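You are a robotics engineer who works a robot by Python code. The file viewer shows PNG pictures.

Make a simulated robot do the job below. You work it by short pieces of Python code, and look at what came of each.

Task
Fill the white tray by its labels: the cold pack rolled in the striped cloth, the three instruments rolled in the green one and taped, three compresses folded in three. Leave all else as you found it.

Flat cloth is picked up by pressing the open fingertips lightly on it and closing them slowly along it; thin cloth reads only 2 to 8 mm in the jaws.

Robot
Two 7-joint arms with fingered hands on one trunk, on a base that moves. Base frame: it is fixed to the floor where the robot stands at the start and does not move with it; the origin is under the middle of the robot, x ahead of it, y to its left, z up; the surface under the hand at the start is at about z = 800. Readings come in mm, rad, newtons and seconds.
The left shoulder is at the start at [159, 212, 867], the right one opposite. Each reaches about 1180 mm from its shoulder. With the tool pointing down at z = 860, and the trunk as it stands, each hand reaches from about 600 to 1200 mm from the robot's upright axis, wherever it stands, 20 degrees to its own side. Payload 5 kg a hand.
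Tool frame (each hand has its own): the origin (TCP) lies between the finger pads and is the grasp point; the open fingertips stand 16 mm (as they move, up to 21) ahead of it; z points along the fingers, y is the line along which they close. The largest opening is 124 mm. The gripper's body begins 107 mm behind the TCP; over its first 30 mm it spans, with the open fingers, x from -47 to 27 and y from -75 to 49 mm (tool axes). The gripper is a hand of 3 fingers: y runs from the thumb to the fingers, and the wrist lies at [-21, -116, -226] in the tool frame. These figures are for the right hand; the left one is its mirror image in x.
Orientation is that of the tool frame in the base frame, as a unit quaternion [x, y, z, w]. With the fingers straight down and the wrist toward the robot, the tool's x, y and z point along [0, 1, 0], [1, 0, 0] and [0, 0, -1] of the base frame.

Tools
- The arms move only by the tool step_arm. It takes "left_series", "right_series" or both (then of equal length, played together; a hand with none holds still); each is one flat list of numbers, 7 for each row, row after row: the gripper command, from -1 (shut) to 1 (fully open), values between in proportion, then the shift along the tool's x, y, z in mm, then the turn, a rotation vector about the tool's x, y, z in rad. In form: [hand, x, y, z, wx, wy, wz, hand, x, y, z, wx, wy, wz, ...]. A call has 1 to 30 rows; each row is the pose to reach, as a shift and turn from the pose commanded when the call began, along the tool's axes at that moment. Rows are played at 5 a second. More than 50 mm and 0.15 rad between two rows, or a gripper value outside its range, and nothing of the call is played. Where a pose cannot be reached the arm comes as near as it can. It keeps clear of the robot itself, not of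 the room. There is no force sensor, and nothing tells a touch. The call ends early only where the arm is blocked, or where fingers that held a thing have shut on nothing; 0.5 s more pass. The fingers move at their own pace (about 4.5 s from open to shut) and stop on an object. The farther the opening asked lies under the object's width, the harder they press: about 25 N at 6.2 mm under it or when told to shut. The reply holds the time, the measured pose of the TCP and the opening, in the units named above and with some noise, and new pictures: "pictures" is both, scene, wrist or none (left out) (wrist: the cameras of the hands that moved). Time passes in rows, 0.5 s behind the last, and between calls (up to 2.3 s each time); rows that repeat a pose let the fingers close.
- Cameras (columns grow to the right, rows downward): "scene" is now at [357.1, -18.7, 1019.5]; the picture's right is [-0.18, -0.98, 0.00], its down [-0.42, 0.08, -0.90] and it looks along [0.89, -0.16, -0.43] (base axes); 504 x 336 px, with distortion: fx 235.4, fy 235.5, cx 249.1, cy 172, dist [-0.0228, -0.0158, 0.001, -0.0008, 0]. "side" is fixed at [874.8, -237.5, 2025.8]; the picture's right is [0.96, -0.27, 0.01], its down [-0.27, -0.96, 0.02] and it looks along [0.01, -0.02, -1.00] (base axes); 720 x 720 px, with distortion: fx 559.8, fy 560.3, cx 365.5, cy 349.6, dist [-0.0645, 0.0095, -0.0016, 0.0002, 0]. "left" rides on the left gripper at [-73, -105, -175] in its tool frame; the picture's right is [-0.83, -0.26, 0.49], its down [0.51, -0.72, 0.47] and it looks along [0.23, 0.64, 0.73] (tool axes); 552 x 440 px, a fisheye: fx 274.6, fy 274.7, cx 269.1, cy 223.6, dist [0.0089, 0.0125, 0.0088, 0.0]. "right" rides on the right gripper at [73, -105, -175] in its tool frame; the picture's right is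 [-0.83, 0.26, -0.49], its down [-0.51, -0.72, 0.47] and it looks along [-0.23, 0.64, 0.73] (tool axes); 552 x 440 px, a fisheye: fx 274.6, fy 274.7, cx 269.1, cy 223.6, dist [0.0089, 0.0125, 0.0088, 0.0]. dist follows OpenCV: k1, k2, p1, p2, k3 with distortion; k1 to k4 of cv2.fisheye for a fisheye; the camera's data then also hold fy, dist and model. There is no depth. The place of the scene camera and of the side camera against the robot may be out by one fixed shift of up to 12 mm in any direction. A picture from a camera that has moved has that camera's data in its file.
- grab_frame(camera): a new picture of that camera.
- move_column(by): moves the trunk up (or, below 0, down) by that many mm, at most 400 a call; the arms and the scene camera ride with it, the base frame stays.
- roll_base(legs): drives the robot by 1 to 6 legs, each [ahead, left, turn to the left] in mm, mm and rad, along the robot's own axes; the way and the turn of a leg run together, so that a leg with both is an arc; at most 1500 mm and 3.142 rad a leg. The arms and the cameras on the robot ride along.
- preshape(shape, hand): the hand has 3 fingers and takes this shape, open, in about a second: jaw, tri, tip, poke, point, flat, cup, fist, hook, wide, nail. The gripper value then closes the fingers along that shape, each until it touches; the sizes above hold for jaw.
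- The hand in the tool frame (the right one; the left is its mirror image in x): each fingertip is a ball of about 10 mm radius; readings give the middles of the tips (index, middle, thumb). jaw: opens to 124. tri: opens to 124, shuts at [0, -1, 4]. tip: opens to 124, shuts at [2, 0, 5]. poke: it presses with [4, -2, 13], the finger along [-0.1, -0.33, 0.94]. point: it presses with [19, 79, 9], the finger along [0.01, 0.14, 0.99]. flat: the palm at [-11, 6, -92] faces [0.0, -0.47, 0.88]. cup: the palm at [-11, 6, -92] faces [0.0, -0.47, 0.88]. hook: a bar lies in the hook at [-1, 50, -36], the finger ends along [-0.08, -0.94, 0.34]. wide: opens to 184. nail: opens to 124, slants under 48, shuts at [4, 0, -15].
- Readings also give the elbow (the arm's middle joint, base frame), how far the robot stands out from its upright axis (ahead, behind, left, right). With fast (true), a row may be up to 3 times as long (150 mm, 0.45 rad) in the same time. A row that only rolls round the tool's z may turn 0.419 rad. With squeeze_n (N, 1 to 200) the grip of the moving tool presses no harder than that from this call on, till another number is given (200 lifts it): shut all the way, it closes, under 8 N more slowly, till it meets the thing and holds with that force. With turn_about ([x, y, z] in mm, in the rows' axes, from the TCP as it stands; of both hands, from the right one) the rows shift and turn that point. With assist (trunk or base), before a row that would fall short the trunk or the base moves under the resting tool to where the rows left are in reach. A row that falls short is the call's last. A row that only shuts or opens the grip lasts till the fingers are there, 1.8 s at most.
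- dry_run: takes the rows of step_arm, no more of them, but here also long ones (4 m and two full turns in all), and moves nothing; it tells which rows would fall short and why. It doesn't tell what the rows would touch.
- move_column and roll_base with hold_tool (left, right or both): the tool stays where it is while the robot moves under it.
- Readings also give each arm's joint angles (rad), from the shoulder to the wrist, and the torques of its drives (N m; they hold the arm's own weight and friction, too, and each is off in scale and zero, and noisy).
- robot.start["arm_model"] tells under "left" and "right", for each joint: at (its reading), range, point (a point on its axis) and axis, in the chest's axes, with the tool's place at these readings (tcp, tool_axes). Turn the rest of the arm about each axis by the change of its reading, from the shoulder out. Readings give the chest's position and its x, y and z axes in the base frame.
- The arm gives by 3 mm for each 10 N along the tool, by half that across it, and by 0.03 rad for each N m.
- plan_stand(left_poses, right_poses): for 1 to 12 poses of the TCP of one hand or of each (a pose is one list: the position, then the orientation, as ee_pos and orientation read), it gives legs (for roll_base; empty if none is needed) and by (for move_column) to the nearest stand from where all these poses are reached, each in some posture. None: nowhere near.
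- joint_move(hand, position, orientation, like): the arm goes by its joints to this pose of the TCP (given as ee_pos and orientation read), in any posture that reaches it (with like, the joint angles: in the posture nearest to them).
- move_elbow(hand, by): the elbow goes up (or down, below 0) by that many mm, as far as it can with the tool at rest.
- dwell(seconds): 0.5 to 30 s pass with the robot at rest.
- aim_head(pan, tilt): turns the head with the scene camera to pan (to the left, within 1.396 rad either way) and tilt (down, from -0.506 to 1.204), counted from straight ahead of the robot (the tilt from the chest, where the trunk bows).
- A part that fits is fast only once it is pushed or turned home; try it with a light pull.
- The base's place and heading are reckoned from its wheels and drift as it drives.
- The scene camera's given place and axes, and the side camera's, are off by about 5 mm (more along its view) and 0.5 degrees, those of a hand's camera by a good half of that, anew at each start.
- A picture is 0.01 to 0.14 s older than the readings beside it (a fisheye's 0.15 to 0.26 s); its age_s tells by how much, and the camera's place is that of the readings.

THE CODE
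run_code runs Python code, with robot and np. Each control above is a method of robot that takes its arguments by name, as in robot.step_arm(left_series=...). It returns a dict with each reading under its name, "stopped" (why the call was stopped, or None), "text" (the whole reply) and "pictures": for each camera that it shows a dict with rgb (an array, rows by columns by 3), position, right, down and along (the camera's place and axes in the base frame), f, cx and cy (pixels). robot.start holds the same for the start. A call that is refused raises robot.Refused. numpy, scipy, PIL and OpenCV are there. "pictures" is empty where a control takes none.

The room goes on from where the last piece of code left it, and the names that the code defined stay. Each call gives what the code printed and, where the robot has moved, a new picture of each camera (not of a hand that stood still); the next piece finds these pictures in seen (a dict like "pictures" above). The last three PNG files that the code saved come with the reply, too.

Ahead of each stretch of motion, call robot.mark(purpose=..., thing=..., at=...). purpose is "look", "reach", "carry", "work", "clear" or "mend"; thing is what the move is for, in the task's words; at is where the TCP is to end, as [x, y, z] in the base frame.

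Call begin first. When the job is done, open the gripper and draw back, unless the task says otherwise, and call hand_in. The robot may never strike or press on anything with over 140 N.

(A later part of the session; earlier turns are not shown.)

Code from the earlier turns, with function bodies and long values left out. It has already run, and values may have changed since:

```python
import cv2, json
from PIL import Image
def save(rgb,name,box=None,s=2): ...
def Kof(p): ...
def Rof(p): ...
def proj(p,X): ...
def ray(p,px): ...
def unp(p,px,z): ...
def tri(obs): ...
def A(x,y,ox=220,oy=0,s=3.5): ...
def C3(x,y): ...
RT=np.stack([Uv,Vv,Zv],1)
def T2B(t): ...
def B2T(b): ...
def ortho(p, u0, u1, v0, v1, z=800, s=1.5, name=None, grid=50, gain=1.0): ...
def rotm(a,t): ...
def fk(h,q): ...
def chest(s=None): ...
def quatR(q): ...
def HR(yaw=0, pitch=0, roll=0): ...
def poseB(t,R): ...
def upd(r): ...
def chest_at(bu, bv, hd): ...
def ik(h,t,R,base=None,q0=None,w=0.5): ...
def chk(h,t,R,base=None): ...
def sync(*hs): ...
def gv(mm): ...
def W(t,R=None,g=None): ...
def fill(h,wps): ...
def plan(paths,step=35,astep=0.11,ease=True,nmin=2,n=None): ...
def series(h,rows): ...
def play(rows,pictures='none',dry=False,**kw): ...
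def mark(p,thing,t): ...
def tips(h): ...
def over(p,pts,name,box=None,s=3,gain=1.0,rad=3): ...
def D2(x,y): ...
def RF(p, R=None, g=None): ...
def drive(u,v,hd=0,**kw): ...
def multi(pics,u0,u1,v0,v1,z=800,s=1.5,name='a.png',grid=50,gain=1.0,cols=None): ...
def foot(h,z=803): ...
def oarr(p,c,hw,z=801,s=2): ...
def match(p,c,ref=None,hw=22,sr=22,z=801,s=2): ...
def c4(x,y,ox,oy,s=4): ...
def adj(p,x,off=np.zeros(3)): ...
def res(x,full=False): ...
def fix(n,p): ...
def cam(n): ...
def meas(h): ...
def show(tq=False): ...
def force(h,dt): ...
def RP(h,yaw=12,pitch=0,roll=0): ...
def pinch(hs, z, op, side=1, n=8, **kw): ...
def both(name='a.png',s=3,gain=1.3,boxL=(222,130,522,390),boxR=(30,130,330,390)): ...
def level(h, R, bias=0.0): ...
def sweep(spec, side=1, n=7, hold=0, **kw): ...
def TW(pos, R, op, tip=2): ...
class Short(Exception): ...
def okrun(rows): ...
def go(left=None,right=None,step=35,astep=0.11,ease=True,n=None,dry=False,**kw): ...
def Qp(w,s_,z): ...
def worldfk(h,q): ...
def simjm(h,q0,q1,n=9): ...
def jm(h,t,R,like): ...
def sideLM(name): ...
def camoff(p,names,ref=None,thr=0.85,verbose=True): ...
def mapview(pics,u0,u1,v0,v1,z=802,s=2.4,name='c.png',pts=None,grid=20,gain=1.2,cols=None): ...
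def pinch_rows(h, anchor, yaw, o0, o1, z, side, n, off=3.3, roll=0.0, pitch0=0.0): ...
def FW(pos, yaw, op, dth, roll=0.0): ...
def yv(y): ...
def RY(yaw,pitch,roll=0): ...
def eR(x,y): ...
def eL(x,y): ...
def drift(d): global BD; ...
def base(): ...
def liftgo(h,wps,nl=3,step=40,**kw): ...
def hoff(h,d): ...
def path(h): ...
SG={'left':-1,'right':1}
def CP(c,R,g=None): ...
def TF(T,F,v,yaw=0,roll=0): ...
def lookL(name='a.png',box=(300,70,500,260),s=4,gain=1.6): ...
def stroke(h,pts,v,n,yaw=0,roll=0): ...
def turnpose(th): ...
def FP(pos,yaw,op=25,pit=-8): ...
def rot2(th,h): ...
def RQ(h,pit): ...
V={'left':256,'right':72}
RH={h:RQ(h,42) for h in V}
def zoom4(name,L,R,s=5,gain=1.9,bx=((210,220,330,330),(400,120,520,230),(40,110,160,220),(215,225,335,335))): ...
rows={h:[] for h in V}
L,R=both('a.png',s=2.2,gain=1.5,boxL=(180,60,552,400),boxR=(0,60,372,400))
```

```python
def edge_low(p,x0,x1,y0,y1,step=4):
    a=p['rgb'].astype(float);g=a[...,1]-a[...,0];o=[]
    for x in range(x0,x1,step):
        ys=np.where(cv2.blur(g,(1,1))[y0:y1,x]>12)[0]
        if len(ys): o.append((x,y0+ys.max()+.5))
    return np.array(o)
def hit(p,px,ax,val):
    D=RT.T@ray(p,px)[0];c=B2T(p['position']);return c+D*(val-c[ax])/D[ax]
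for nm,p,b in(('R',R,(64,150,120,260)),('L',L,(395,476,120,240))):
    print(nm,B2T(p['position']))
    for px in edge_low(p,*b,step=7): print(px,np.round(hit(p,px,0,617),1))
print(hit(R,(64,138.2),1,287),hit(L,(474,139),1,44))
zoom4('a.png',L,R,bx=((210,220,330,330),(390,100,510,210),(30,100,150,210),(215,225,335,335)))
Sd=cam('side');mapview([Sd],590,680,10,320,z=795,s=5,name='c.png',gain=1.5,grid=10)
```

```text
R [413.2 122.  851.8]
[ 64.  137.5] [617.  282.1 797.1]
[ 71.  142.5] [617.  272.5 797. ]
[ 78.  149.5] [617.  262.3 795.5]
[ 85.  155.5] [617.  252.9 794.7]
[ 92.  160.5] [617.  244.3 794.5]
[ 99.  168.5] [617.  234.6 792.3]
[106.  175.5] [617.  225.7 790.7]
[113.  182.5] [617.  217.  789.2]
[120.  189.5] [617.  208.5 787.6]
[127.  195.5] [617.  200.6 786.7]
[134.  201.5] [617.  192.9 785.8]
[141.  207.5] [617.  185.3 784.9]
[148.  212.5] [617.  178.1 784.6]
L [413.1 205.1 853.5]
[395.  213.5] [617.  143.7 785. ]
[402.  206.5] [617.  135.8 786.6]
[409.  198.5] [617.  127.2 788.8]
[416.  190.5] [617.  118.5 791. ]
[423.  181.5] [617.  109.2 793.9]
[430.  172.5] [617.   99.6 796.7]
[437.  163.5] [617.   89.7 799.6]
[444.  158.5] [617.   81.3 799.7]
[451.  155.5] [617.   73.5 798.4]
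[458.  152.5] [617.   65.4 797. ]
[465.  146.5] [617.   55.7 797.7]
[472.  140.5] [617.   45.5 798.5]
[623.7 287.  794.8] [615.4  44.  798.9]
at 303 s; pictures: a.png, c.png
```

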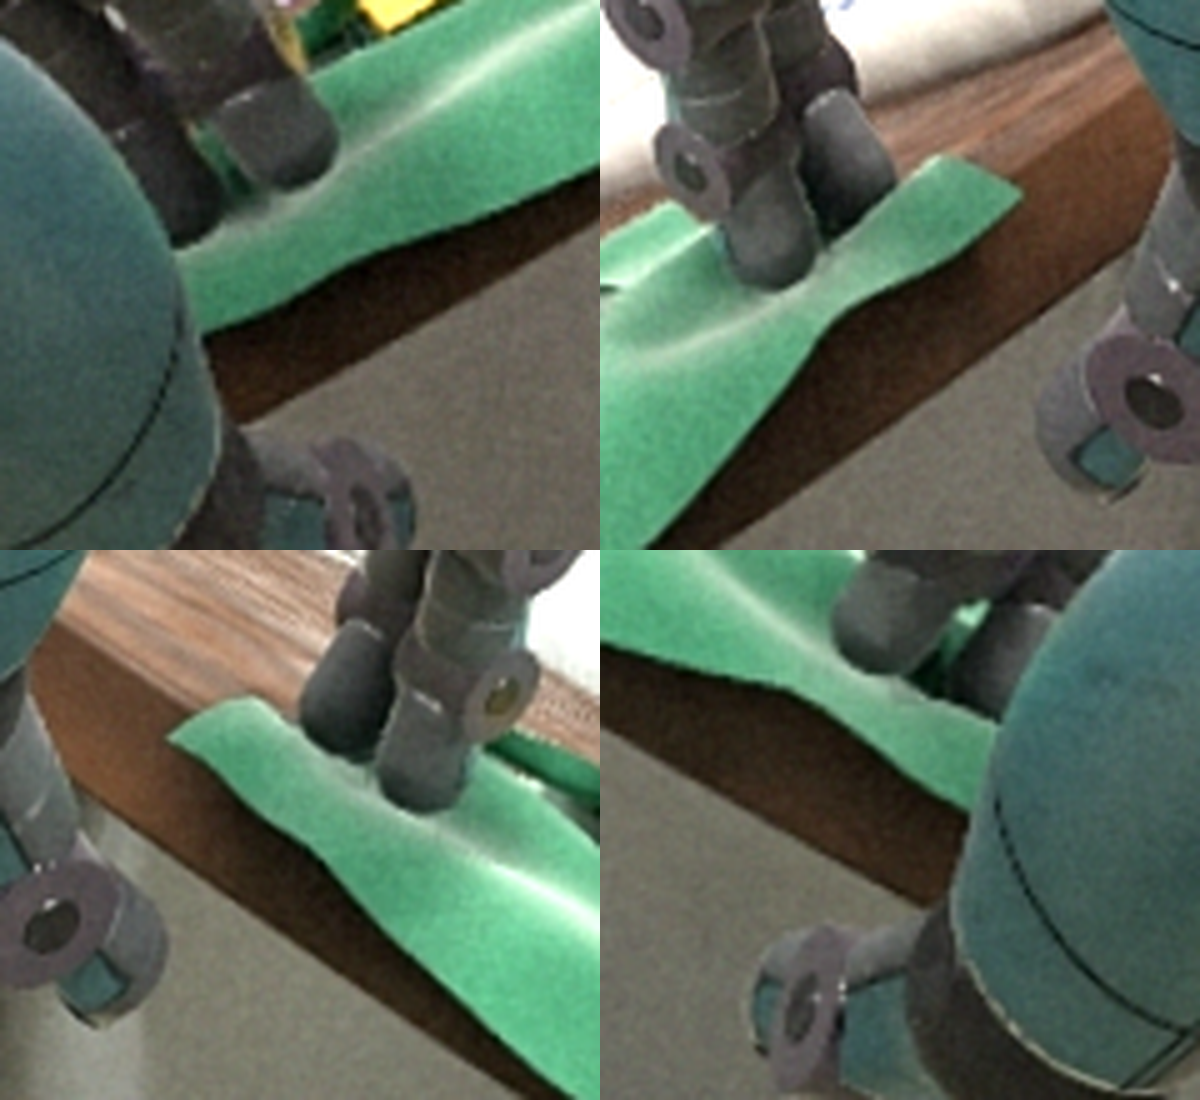

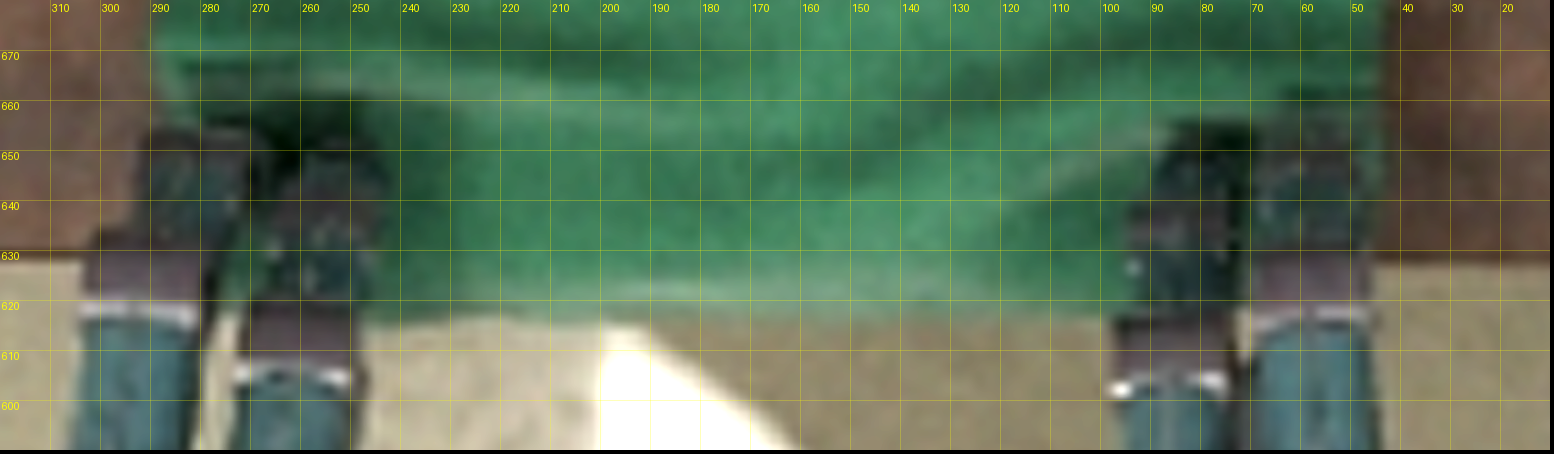

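```python
def TF2(T,F,v,yaw):
    T=np.array(T,float);F=np.array(F,float);d=F-T;D=np.linalg.norm(d);op=max(0,D-20.5)
    pit=np.degrees(np.arctan2(d[1],d[0])+np.arcsin(1.3/D));R=HR(yaw,pit);m=(T+F)/2
    return W(np.array([m[0],v,m[1]])-R@np.array([0,-0.8,4.35]),R,gv(op))
V={'left':259,'right':69}
seq=[((595,765),(643,808.3)),((594,764),(641.5,808.3)),((598,768),(641,815)),((604,771),(641,816)),((610,774),(641,816)),((615,777),(642,816)),((618,781),(643,816)),((618.5,786),(643,816)),((618.5,791),(642,816)),((618.3,796),(640,816))]
rows={h:[TF2(T,F,V[h],6*SG[h]) for T,F in seq] for h in V}
print(okrun(rows))
for T,F in seq: d=np.subtract(F,T);print(round(np.degrees(np.arctan2(d[1],d[0]))),round(np.linalg.norm(d)-20.5),end=' | ')
```

```text
(True, 'every row is in reach')
42 44 | 43 44 | 48 43 | 51 38 | 54 32 | 55 27 | 54 23 | 51 18 | 47 14 | 43 9 |
at 303 s; pictures: scene, side
```

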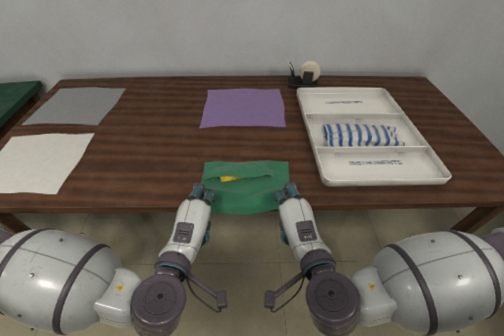

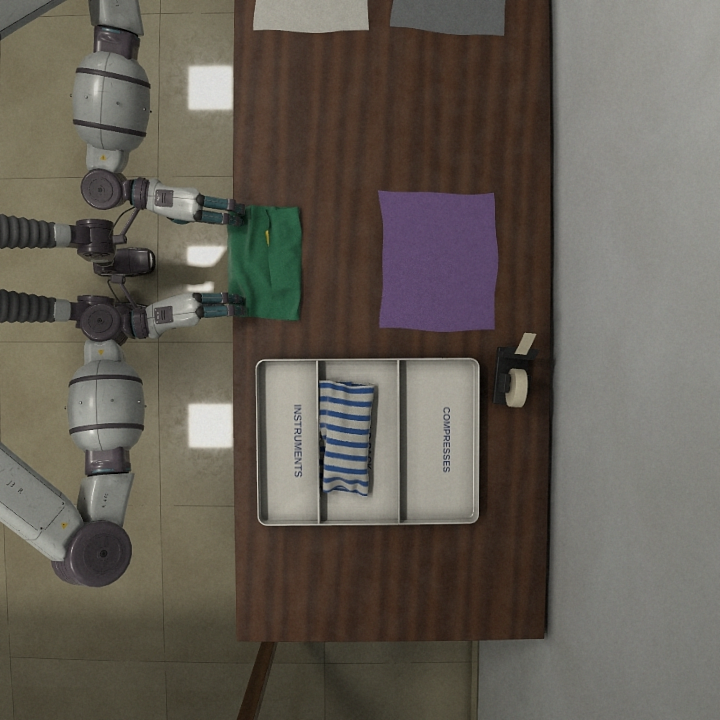

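```python
V={'left':257,'right':71}
rows={h:[] for h in V}
for h in V:
    for F in((643,808.3),(641,808.3),(641,813)): rows[h].append(TW([F[0],V[h],F[1]],RH[h],46,0))
    for T,op in(((600,773),44),((608,775),42),((614,777),39),((617.5,780),35),((618.5,784),30),((618.5,788),24),((618.5,792),19),((618.5,795),14)):
        rows[h].append(TW([T[0],V[h]-SG[h]*3,T[1]],RH[h],op,2))
print(okrun(rows));play(rows);show()
for h in V: print(tips(h))
L=cam('left');R=cam('right');zoom4('a.png',L,R)
```

```text
(True, 'every row is in reach')
left [629.3 258.1 809.4] cmd-err [ 0.2 -0.8  0.8] open 27.7 tips [[-8.2, 19.2, 5.1], [16.0, 19.3, 4.3], [0.0, -27.7, 2.5]] 
right [628.6  68.7 809.2] cmd-err [-0.5 -0.4  0.6] open 17.5 tips [[8.8, 14.7, 4.3], [-15.9, 17.2, 4.4], [0.1, -17.6, 3.5]] 
t 306.2 base [ 49.8 164.1  -0.3] stopped None
[[646.  248.1 818.5]
 [648.  272.2 819.2]
 [610.5 260.1 789. ]]
[[641.4  78.9 815.9]
 [645.9  54.6 817.5]
 [617.9  67.7 794.9]]
at 307 s; pictures: scene, right, left, side, a.png
```

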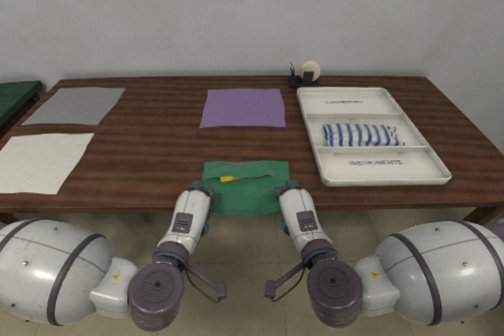

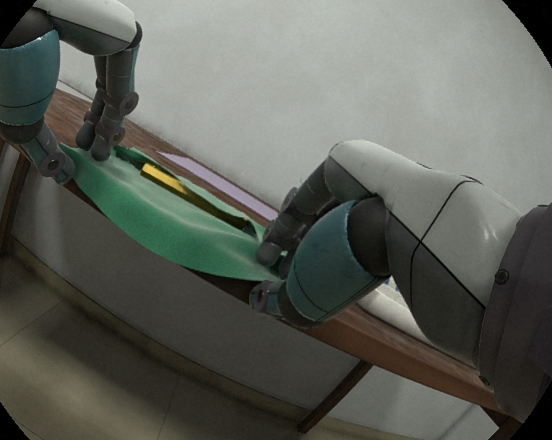

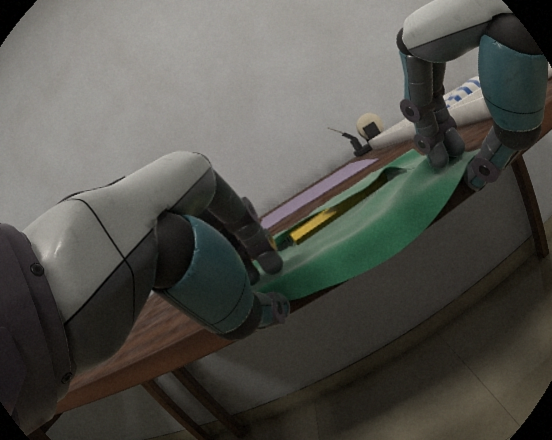

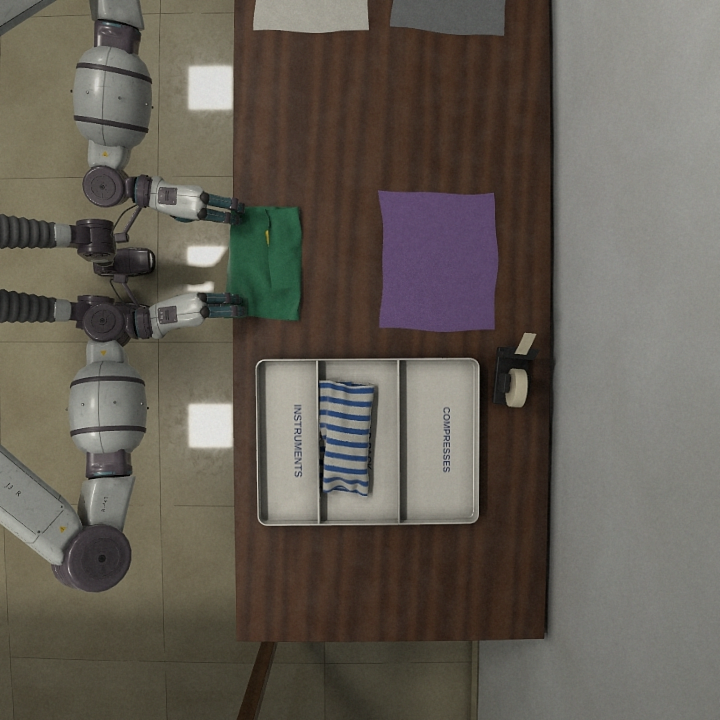

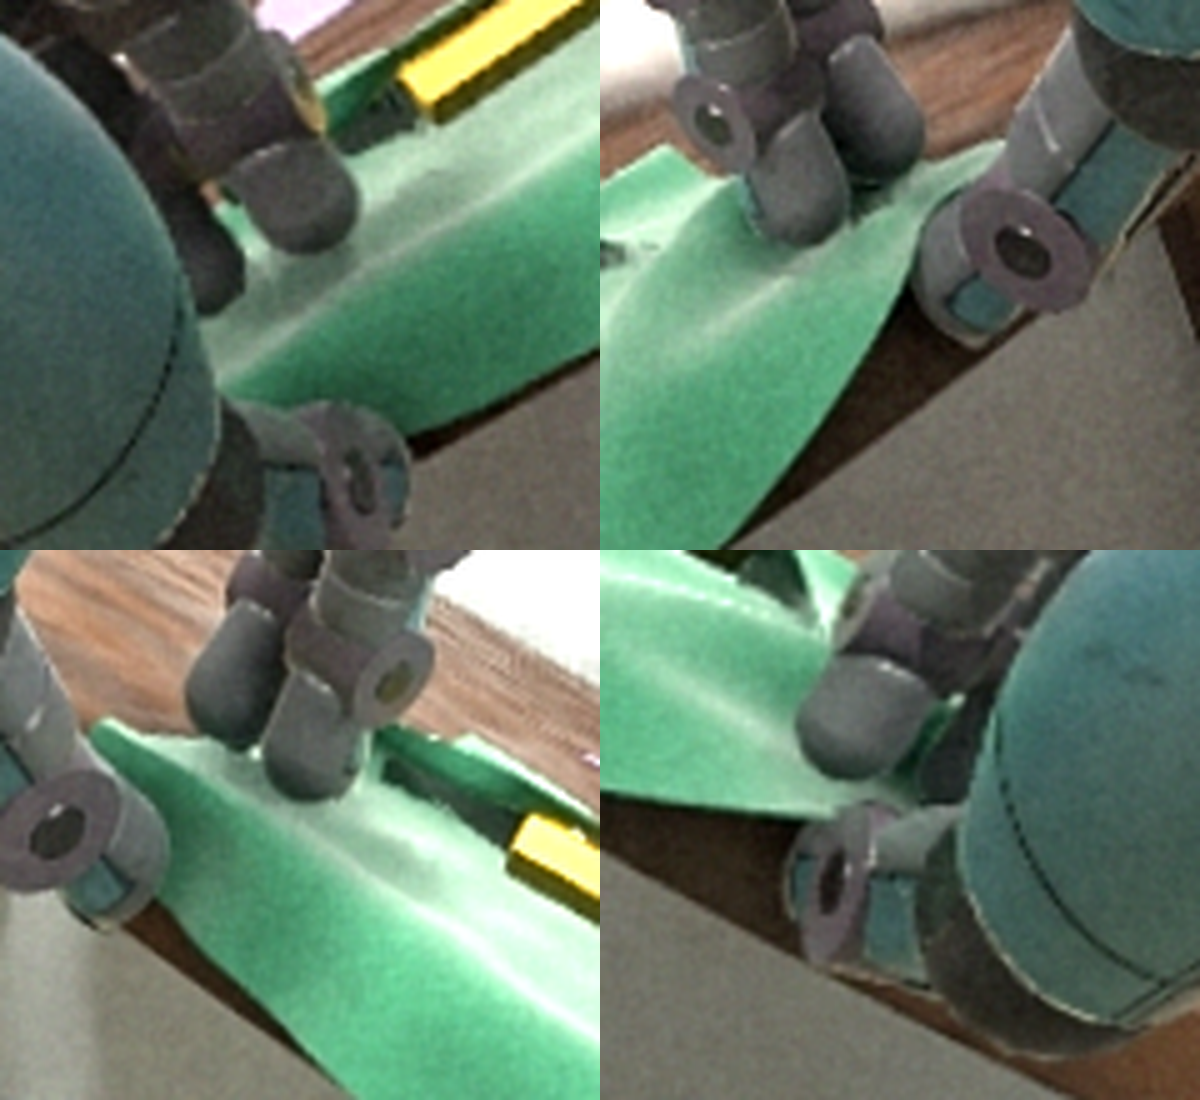

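```python
rows={'left':[],'right':[]}
for F,op in(((644,818),22),((640,818),30),((637,816),38),((636,812),44),((637,808.5),44),((641,808.5),44),((645,808.5),44),((648,808.5),44)): rows['left'].append(TW([F[0],258,F[1]],RH['left'],op,0))
for T,op in(((618,798),9),((617.3,801),4),((617,803),0)): rows['right'].append(TW([T[0],68,T[1]],RH['right'],op,2))
rows['right'][-1]=(rows['right'][-1][0],RH['right'],-1);rows['right']+=[rows['right'][-1]]*5
print(okrun(rows));play(rows);show()
for h in V: print(tips(h))
L=cam('left');R=cam('right');zoom4('a.png',L,R)
for px in edge_low(R,64,150,120,260,step=7): print(px,np.round(hit(R,px,0,616),1))
Sd=cam('side');mapview([Sd],590,680,10,320,z=795,s=5,name='c.png',gain=1.5,grid=10)
```

```text
(True, 'every row is in reach')
left [620.1 260.2 793.9] cmd-err [-1.  -0.6  3.1] open 45.2 tips [[-8.3, 33.0, 4.4], [15.9, 34.1, 4.4], [0.1, -33.1, 4.5]] 
right [621.5  68.2 814.7] cmd-err [-0.9 -0.4  2.8] open 0.0 tips [[10.6, 3.4, 4.8], [-15.9, 4.5, 4.1], [-0.8, -9.6, 2.3]] 
t 309.3 base [ 49.8 164.1  -0.3] stopped None
[[646.3 249.1 813. ]
 [649.6 273.1 813.8]
 [598.9 262.6 768.2]]
[[626.1  79.3 813.4]
 [629.2  53.  814.8]
 [616.   66.8 806.6]]
[ 64.  166.5] [616.  263.7 798.4]
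[ 71.  172.5] [616.  254.3 797.7]
[ 78.  176.5] [616.  246.  798.5]
[ 85.  181.5] [616.  237.6 798.6]
[ 92.  189.5] [616.  228.3 796.4]
[ 99.  196.5] [616.  219.6 795. ]
[106.  203.5] [616.  211.2 793.6]
[113.  209.5] [616.  203.3 792.8]
[120.  215.5] [616.  195.5 791.9]
[127.  221.5] [616.  188.  791.1]
[134.  226.5] [616.  180.9 790.9]
[141.  230.5] [616.  174.3 791.4]
[148.  234.5] [616.  167.7 791.8]
at 309 s; pictures: scene, right, left, side, a.png, c.png
```

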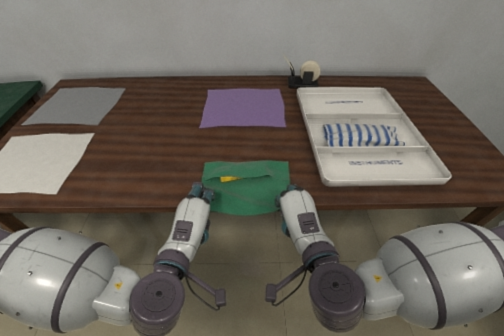

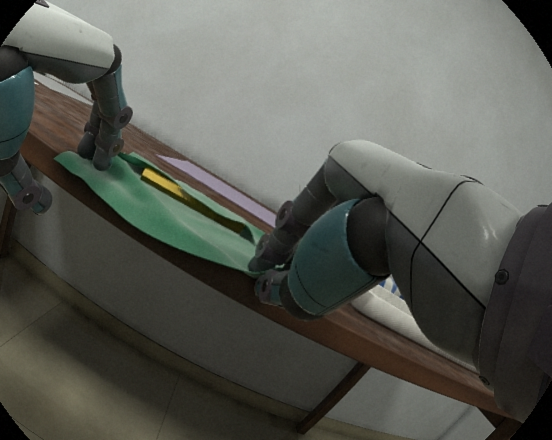

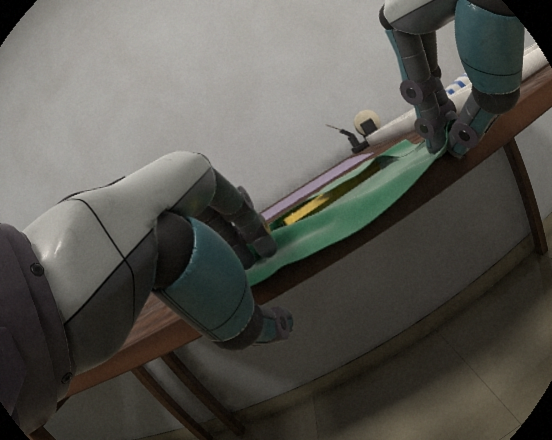

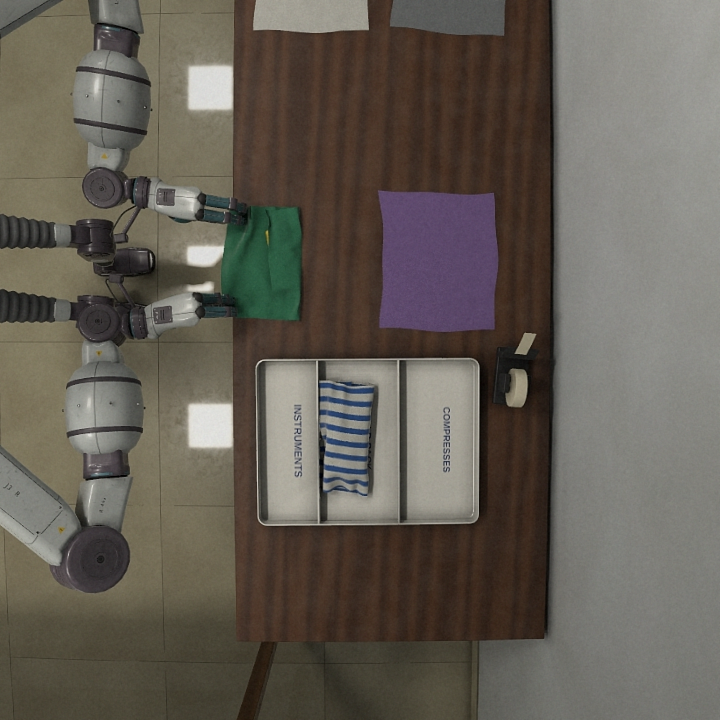

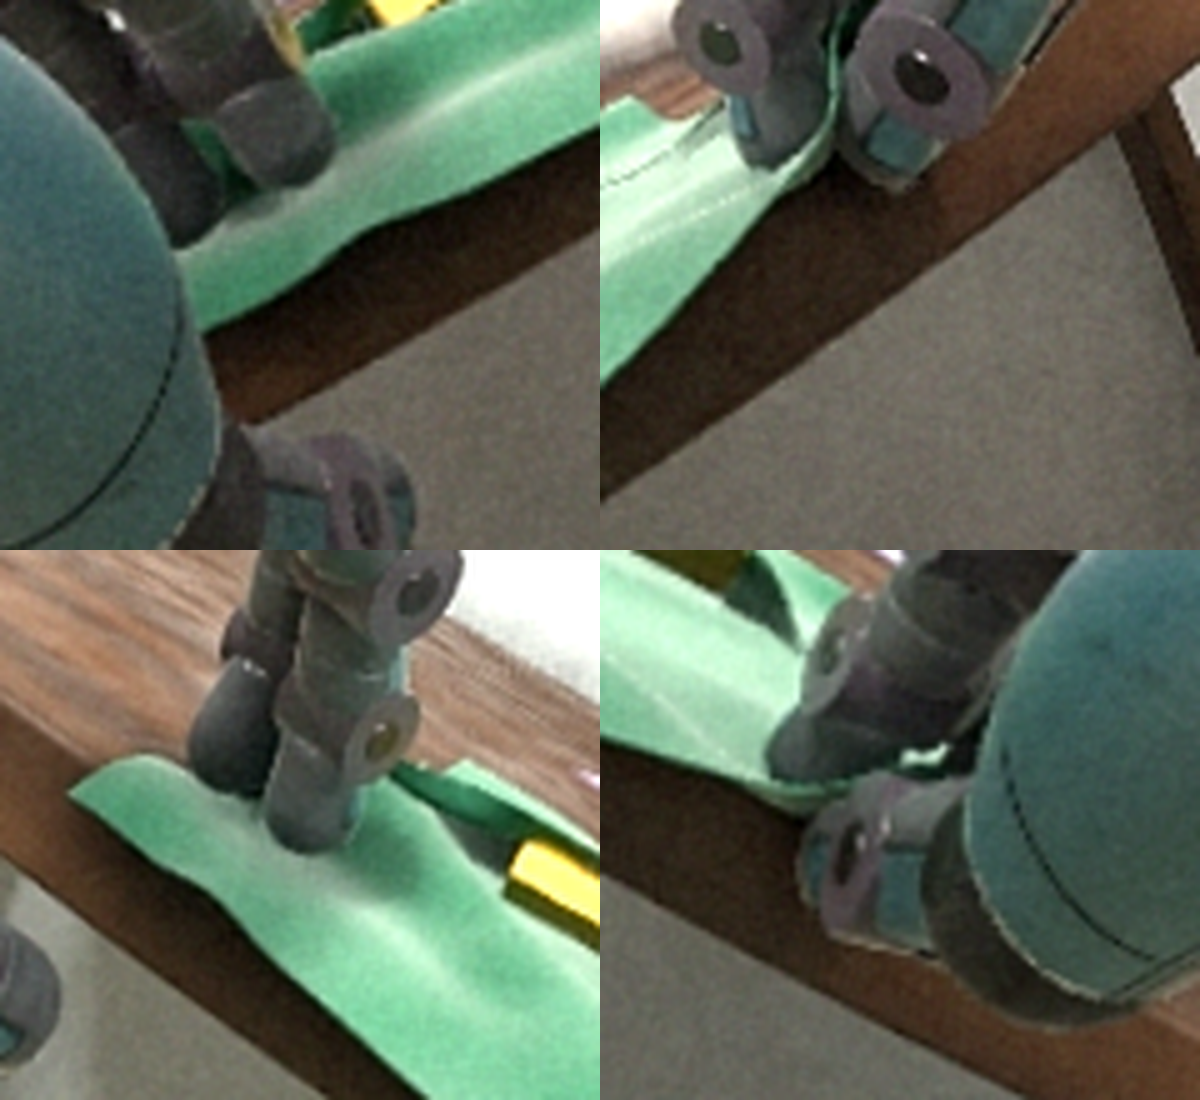

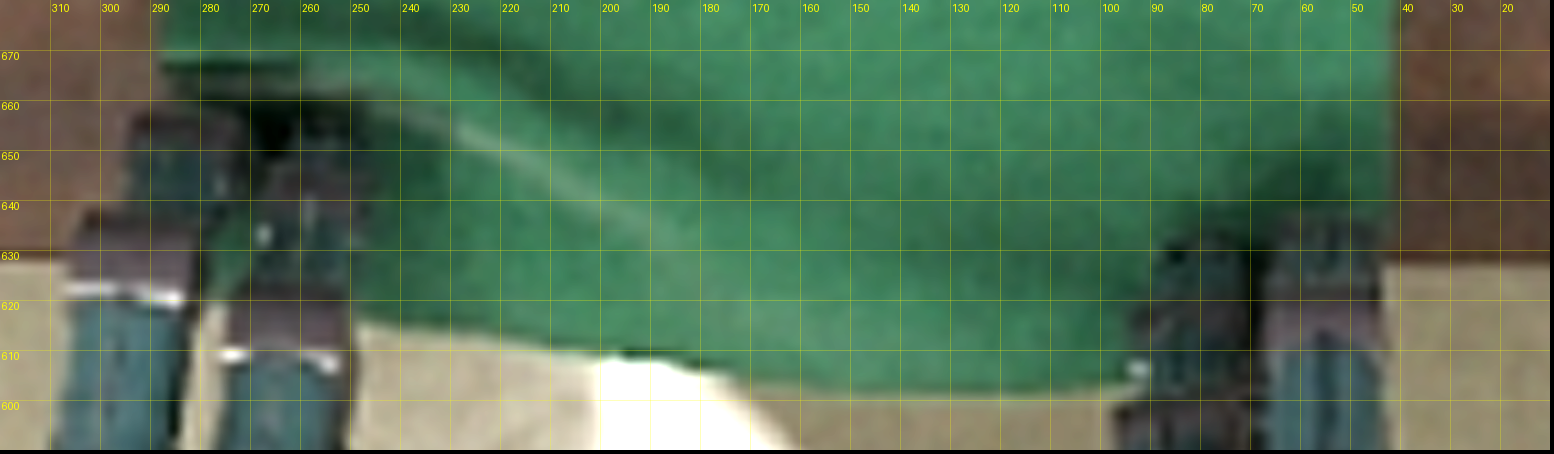

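```python
seq=[((597,764),(645,808.7)),((600,766),(644,809)),((604,769),(644,809)),((608,772),(644,809)),((612,775),(644,809)),((615,778),(644,809)),((617,780),(644,809)),((617,780),(644,809)),((618,784),(644,809.5)),((618,788),(644,810)),((618,788),(644,810))]
rows={'left':[TF2(T,F,260,-6) for T,F in seq]}
print(okrun(rows));play(rows);show();print(tips('left'))
L=cam('left');R=cam('right');zoom4('a.png',L,R,bx=((210,220,330,330),(400,90,520,200),(10,120,130,230),(215,225,335,335)))
```

```text
(True, 'every row is in reach')
left [628.3 260.  804.3] cmd-err [-0.3 -0.2  1.6] open 20.1 tips [[-8.0, 18.4, 5.6], [15.4, 18.9, 5.1], [0.9, -21.7, 3.5]] 
right [621.7  68.2 814.7] cmd-err [-0.7 -0.3  2.8] open 0.0 tips [[10.6, 3.4, 4.8], [-15.9, 4.5, 4.1], [-0.8, -9.6, 2.3]] 
t 312.0 base [ 49.9 164.1  -0.3] stopped None
[[644.7 250.3 812.7]
 [647.2 273.5 813.4]
 [614.9 262.4 787. ]]
at 312 s; pictures: scene, left, side, a.png
```

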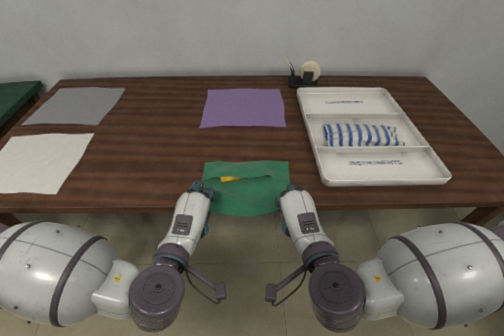

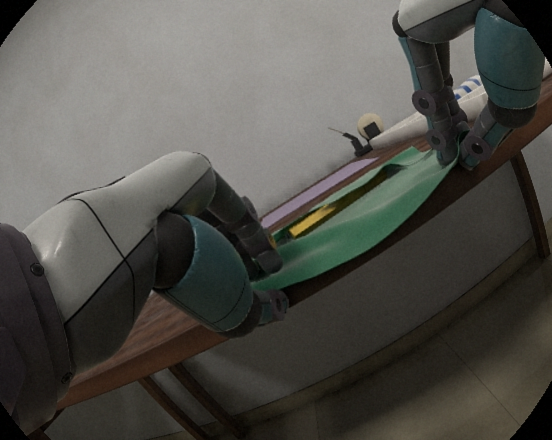

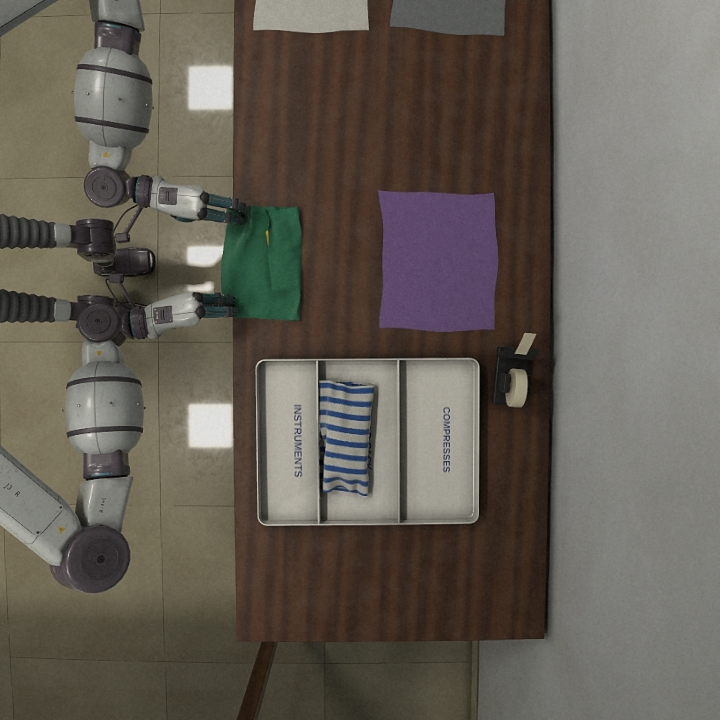

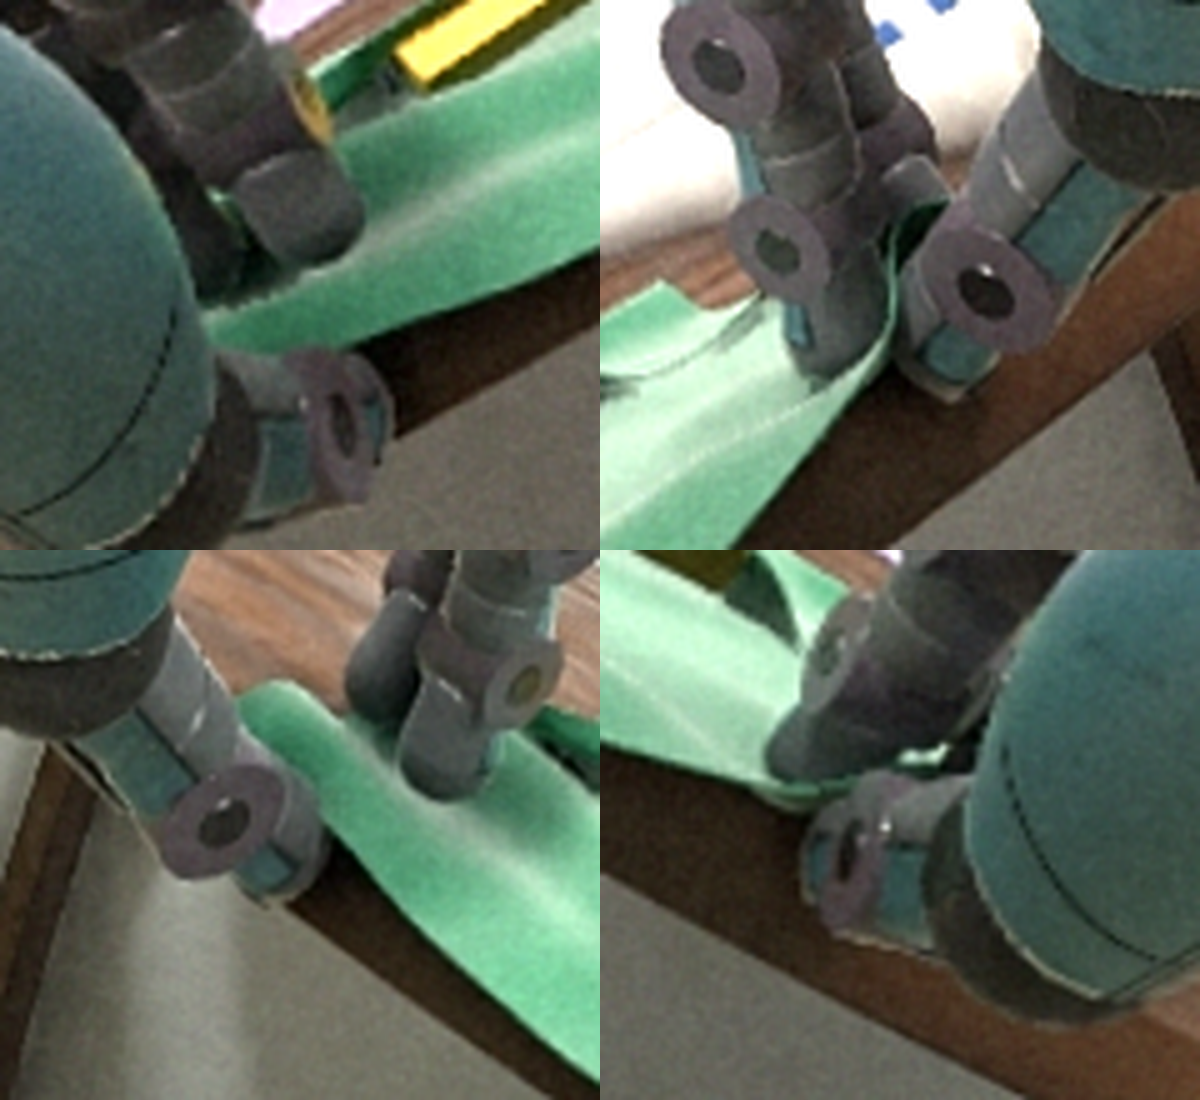

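```python
seq=[((616.5,783),(644,809.5)),((619,781),(644,809.5)),((619.5,784),(645,812)),((619.3,788),(645,816)),((619,793),(645,820)),((618.5,797),(644,823))]
rows={'left':[TF2(T,F,260,-6) for T,F in seq]}
print(okrun(rows));play(rows);show();print(tips('left'))
L=cam('left');R=cam('right');zoom4('a.png',L,R,bx=((210,220,330,330),(400,90,520,200),(10,120,130,230),(215,225,335,335)))
```

```text
(True, 'every row is in reach')
left [628.1 260.4 814.4] cmd-err [-0.5  0.1  0.9] open 14.8 tips [[-8.7, 17.9, 4.6], [15.1, 17.2, 4.9], [-0.2, -19.5, 4.0]] 
right [621.4  68.3 814.7] cmd-err [-1.  -0.3  2.8] open 0.0 tips [[10.6, 3.4, 4.8], [-15.9, 4.5, 4.1], [-0.8, -9.6, 2.3]] 
t 313.7 base [ 49.9 164.1  -0.3] stopped None
[[642.6 250.1 824.5]
 [644.8 273.8 823.9]
 [618.  261.3 797.3]]
at 314 s; pictures: scene, left, side, a.png
```

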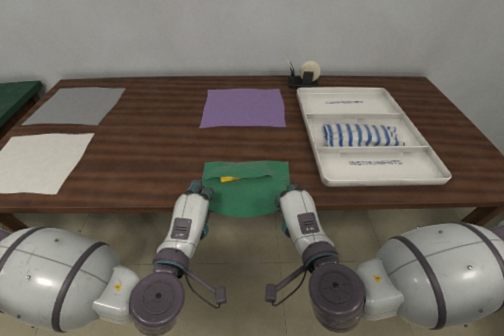

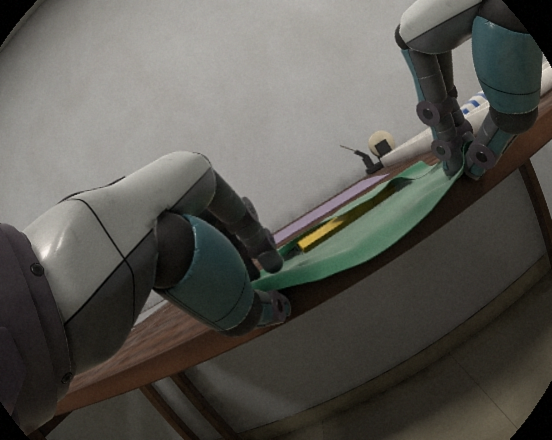

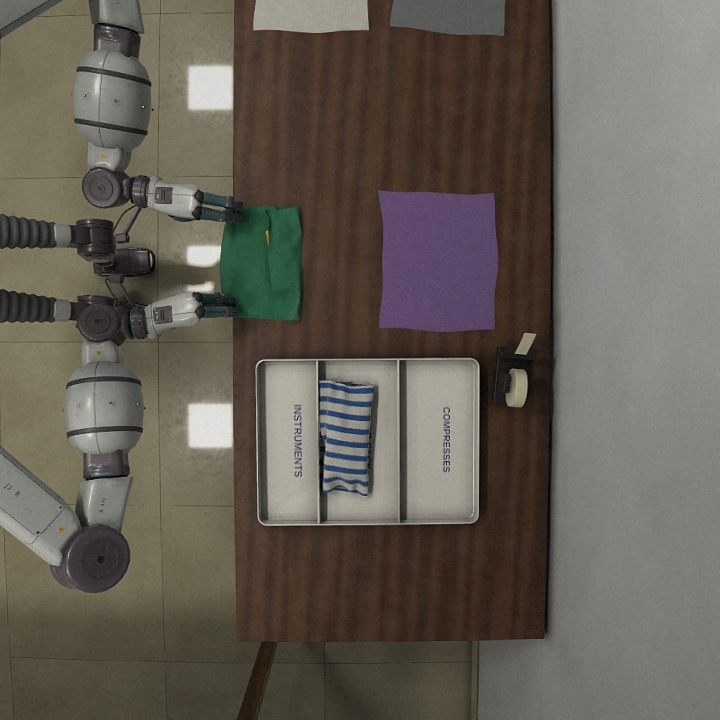

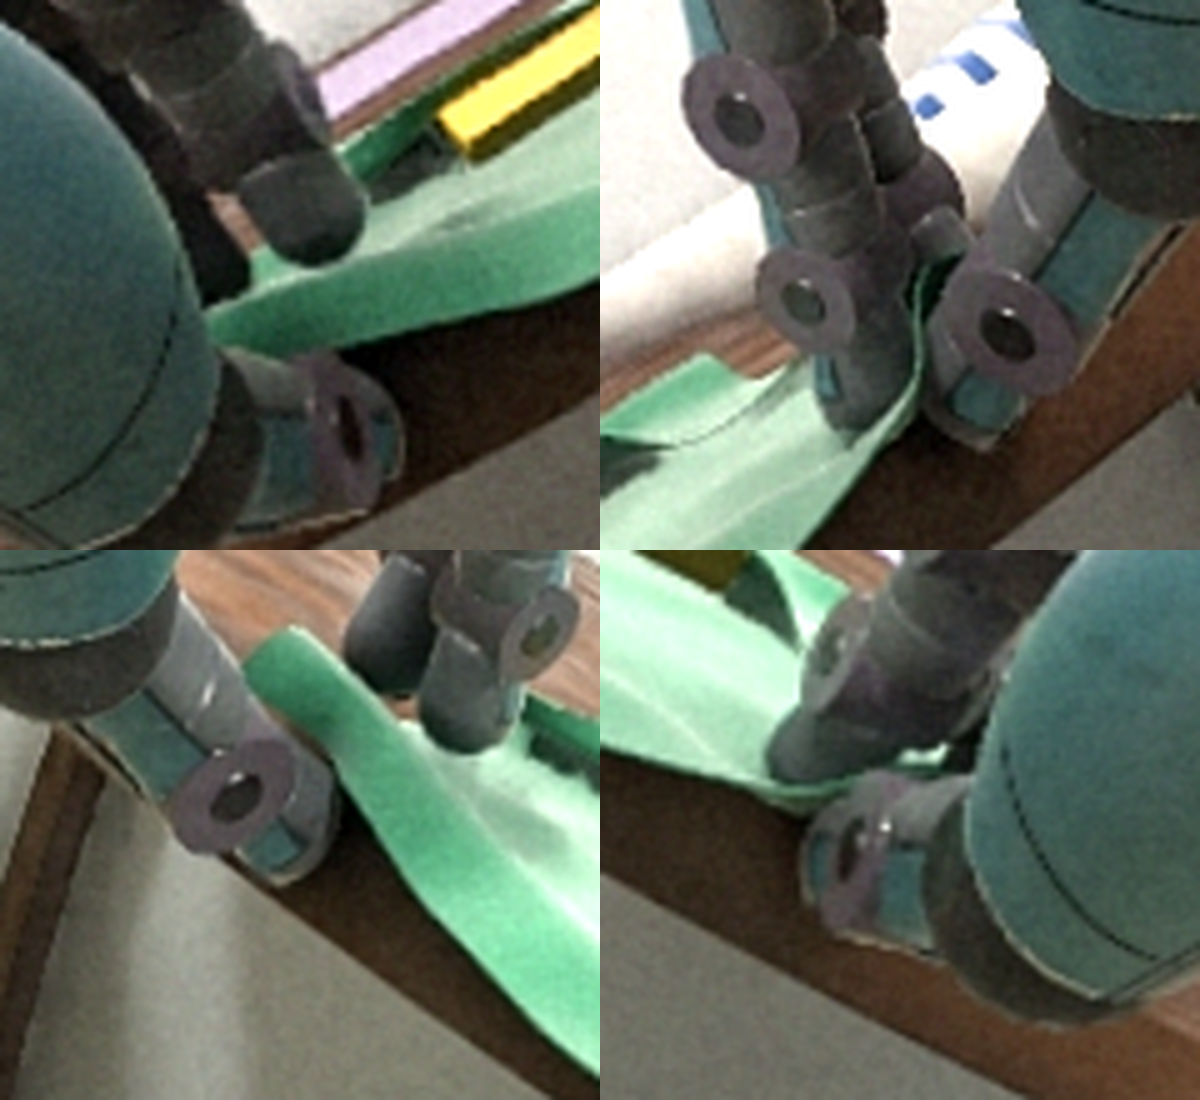

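```python
rows={'left':[TW([T[0],260,T[1]],RH['left'],op,2) for T,op in(((618.5,801),10),((620,804.5),5),((621.5,807),0))]}
rows['left'][-1]=(rows['left'][-1][0],RH['left'],-1);rows['left']+=[rows['left'][-1]]*3
play(rows);show();print(tips('left'))
L=cam('left');R=cam('right');zoom4('a.png',L,R,bx=((210,220,330,330),(400,90,520,200),(10,120,130,230),(215,225,335,335)))
mapview([cam('scene'),cam('side')],580,840,0,330,z=802,s=2.2,name='c.png',gain=1.5)
```

```text
left [625.6 259.1 817. ] cmd-err [-1.3 -0.4  1.1] open 10.3 tips [[-7.7, 10.2, 1.9], [15.2, 13.6, 3.6], [-1.3, -9.8, 1.6]] 
right [621.3  68.2 814.7] cmd-err [-1.1 -0.3  2.8] open 0.0 tips [[10.6, 3.4, 4.8], [-15.9, 4.5, 4.1], [-0.8, -9.6, 2.3]] 
t 315.8 base [ 49.8 164.1  -0.3] stopped None
[[633.6 250.5 822.4]
 [639.6 272.9 823.4]
 [619.3 258.4 809.3]]
at 316 s; pictures: scene, left, side, a.png, c.png
```

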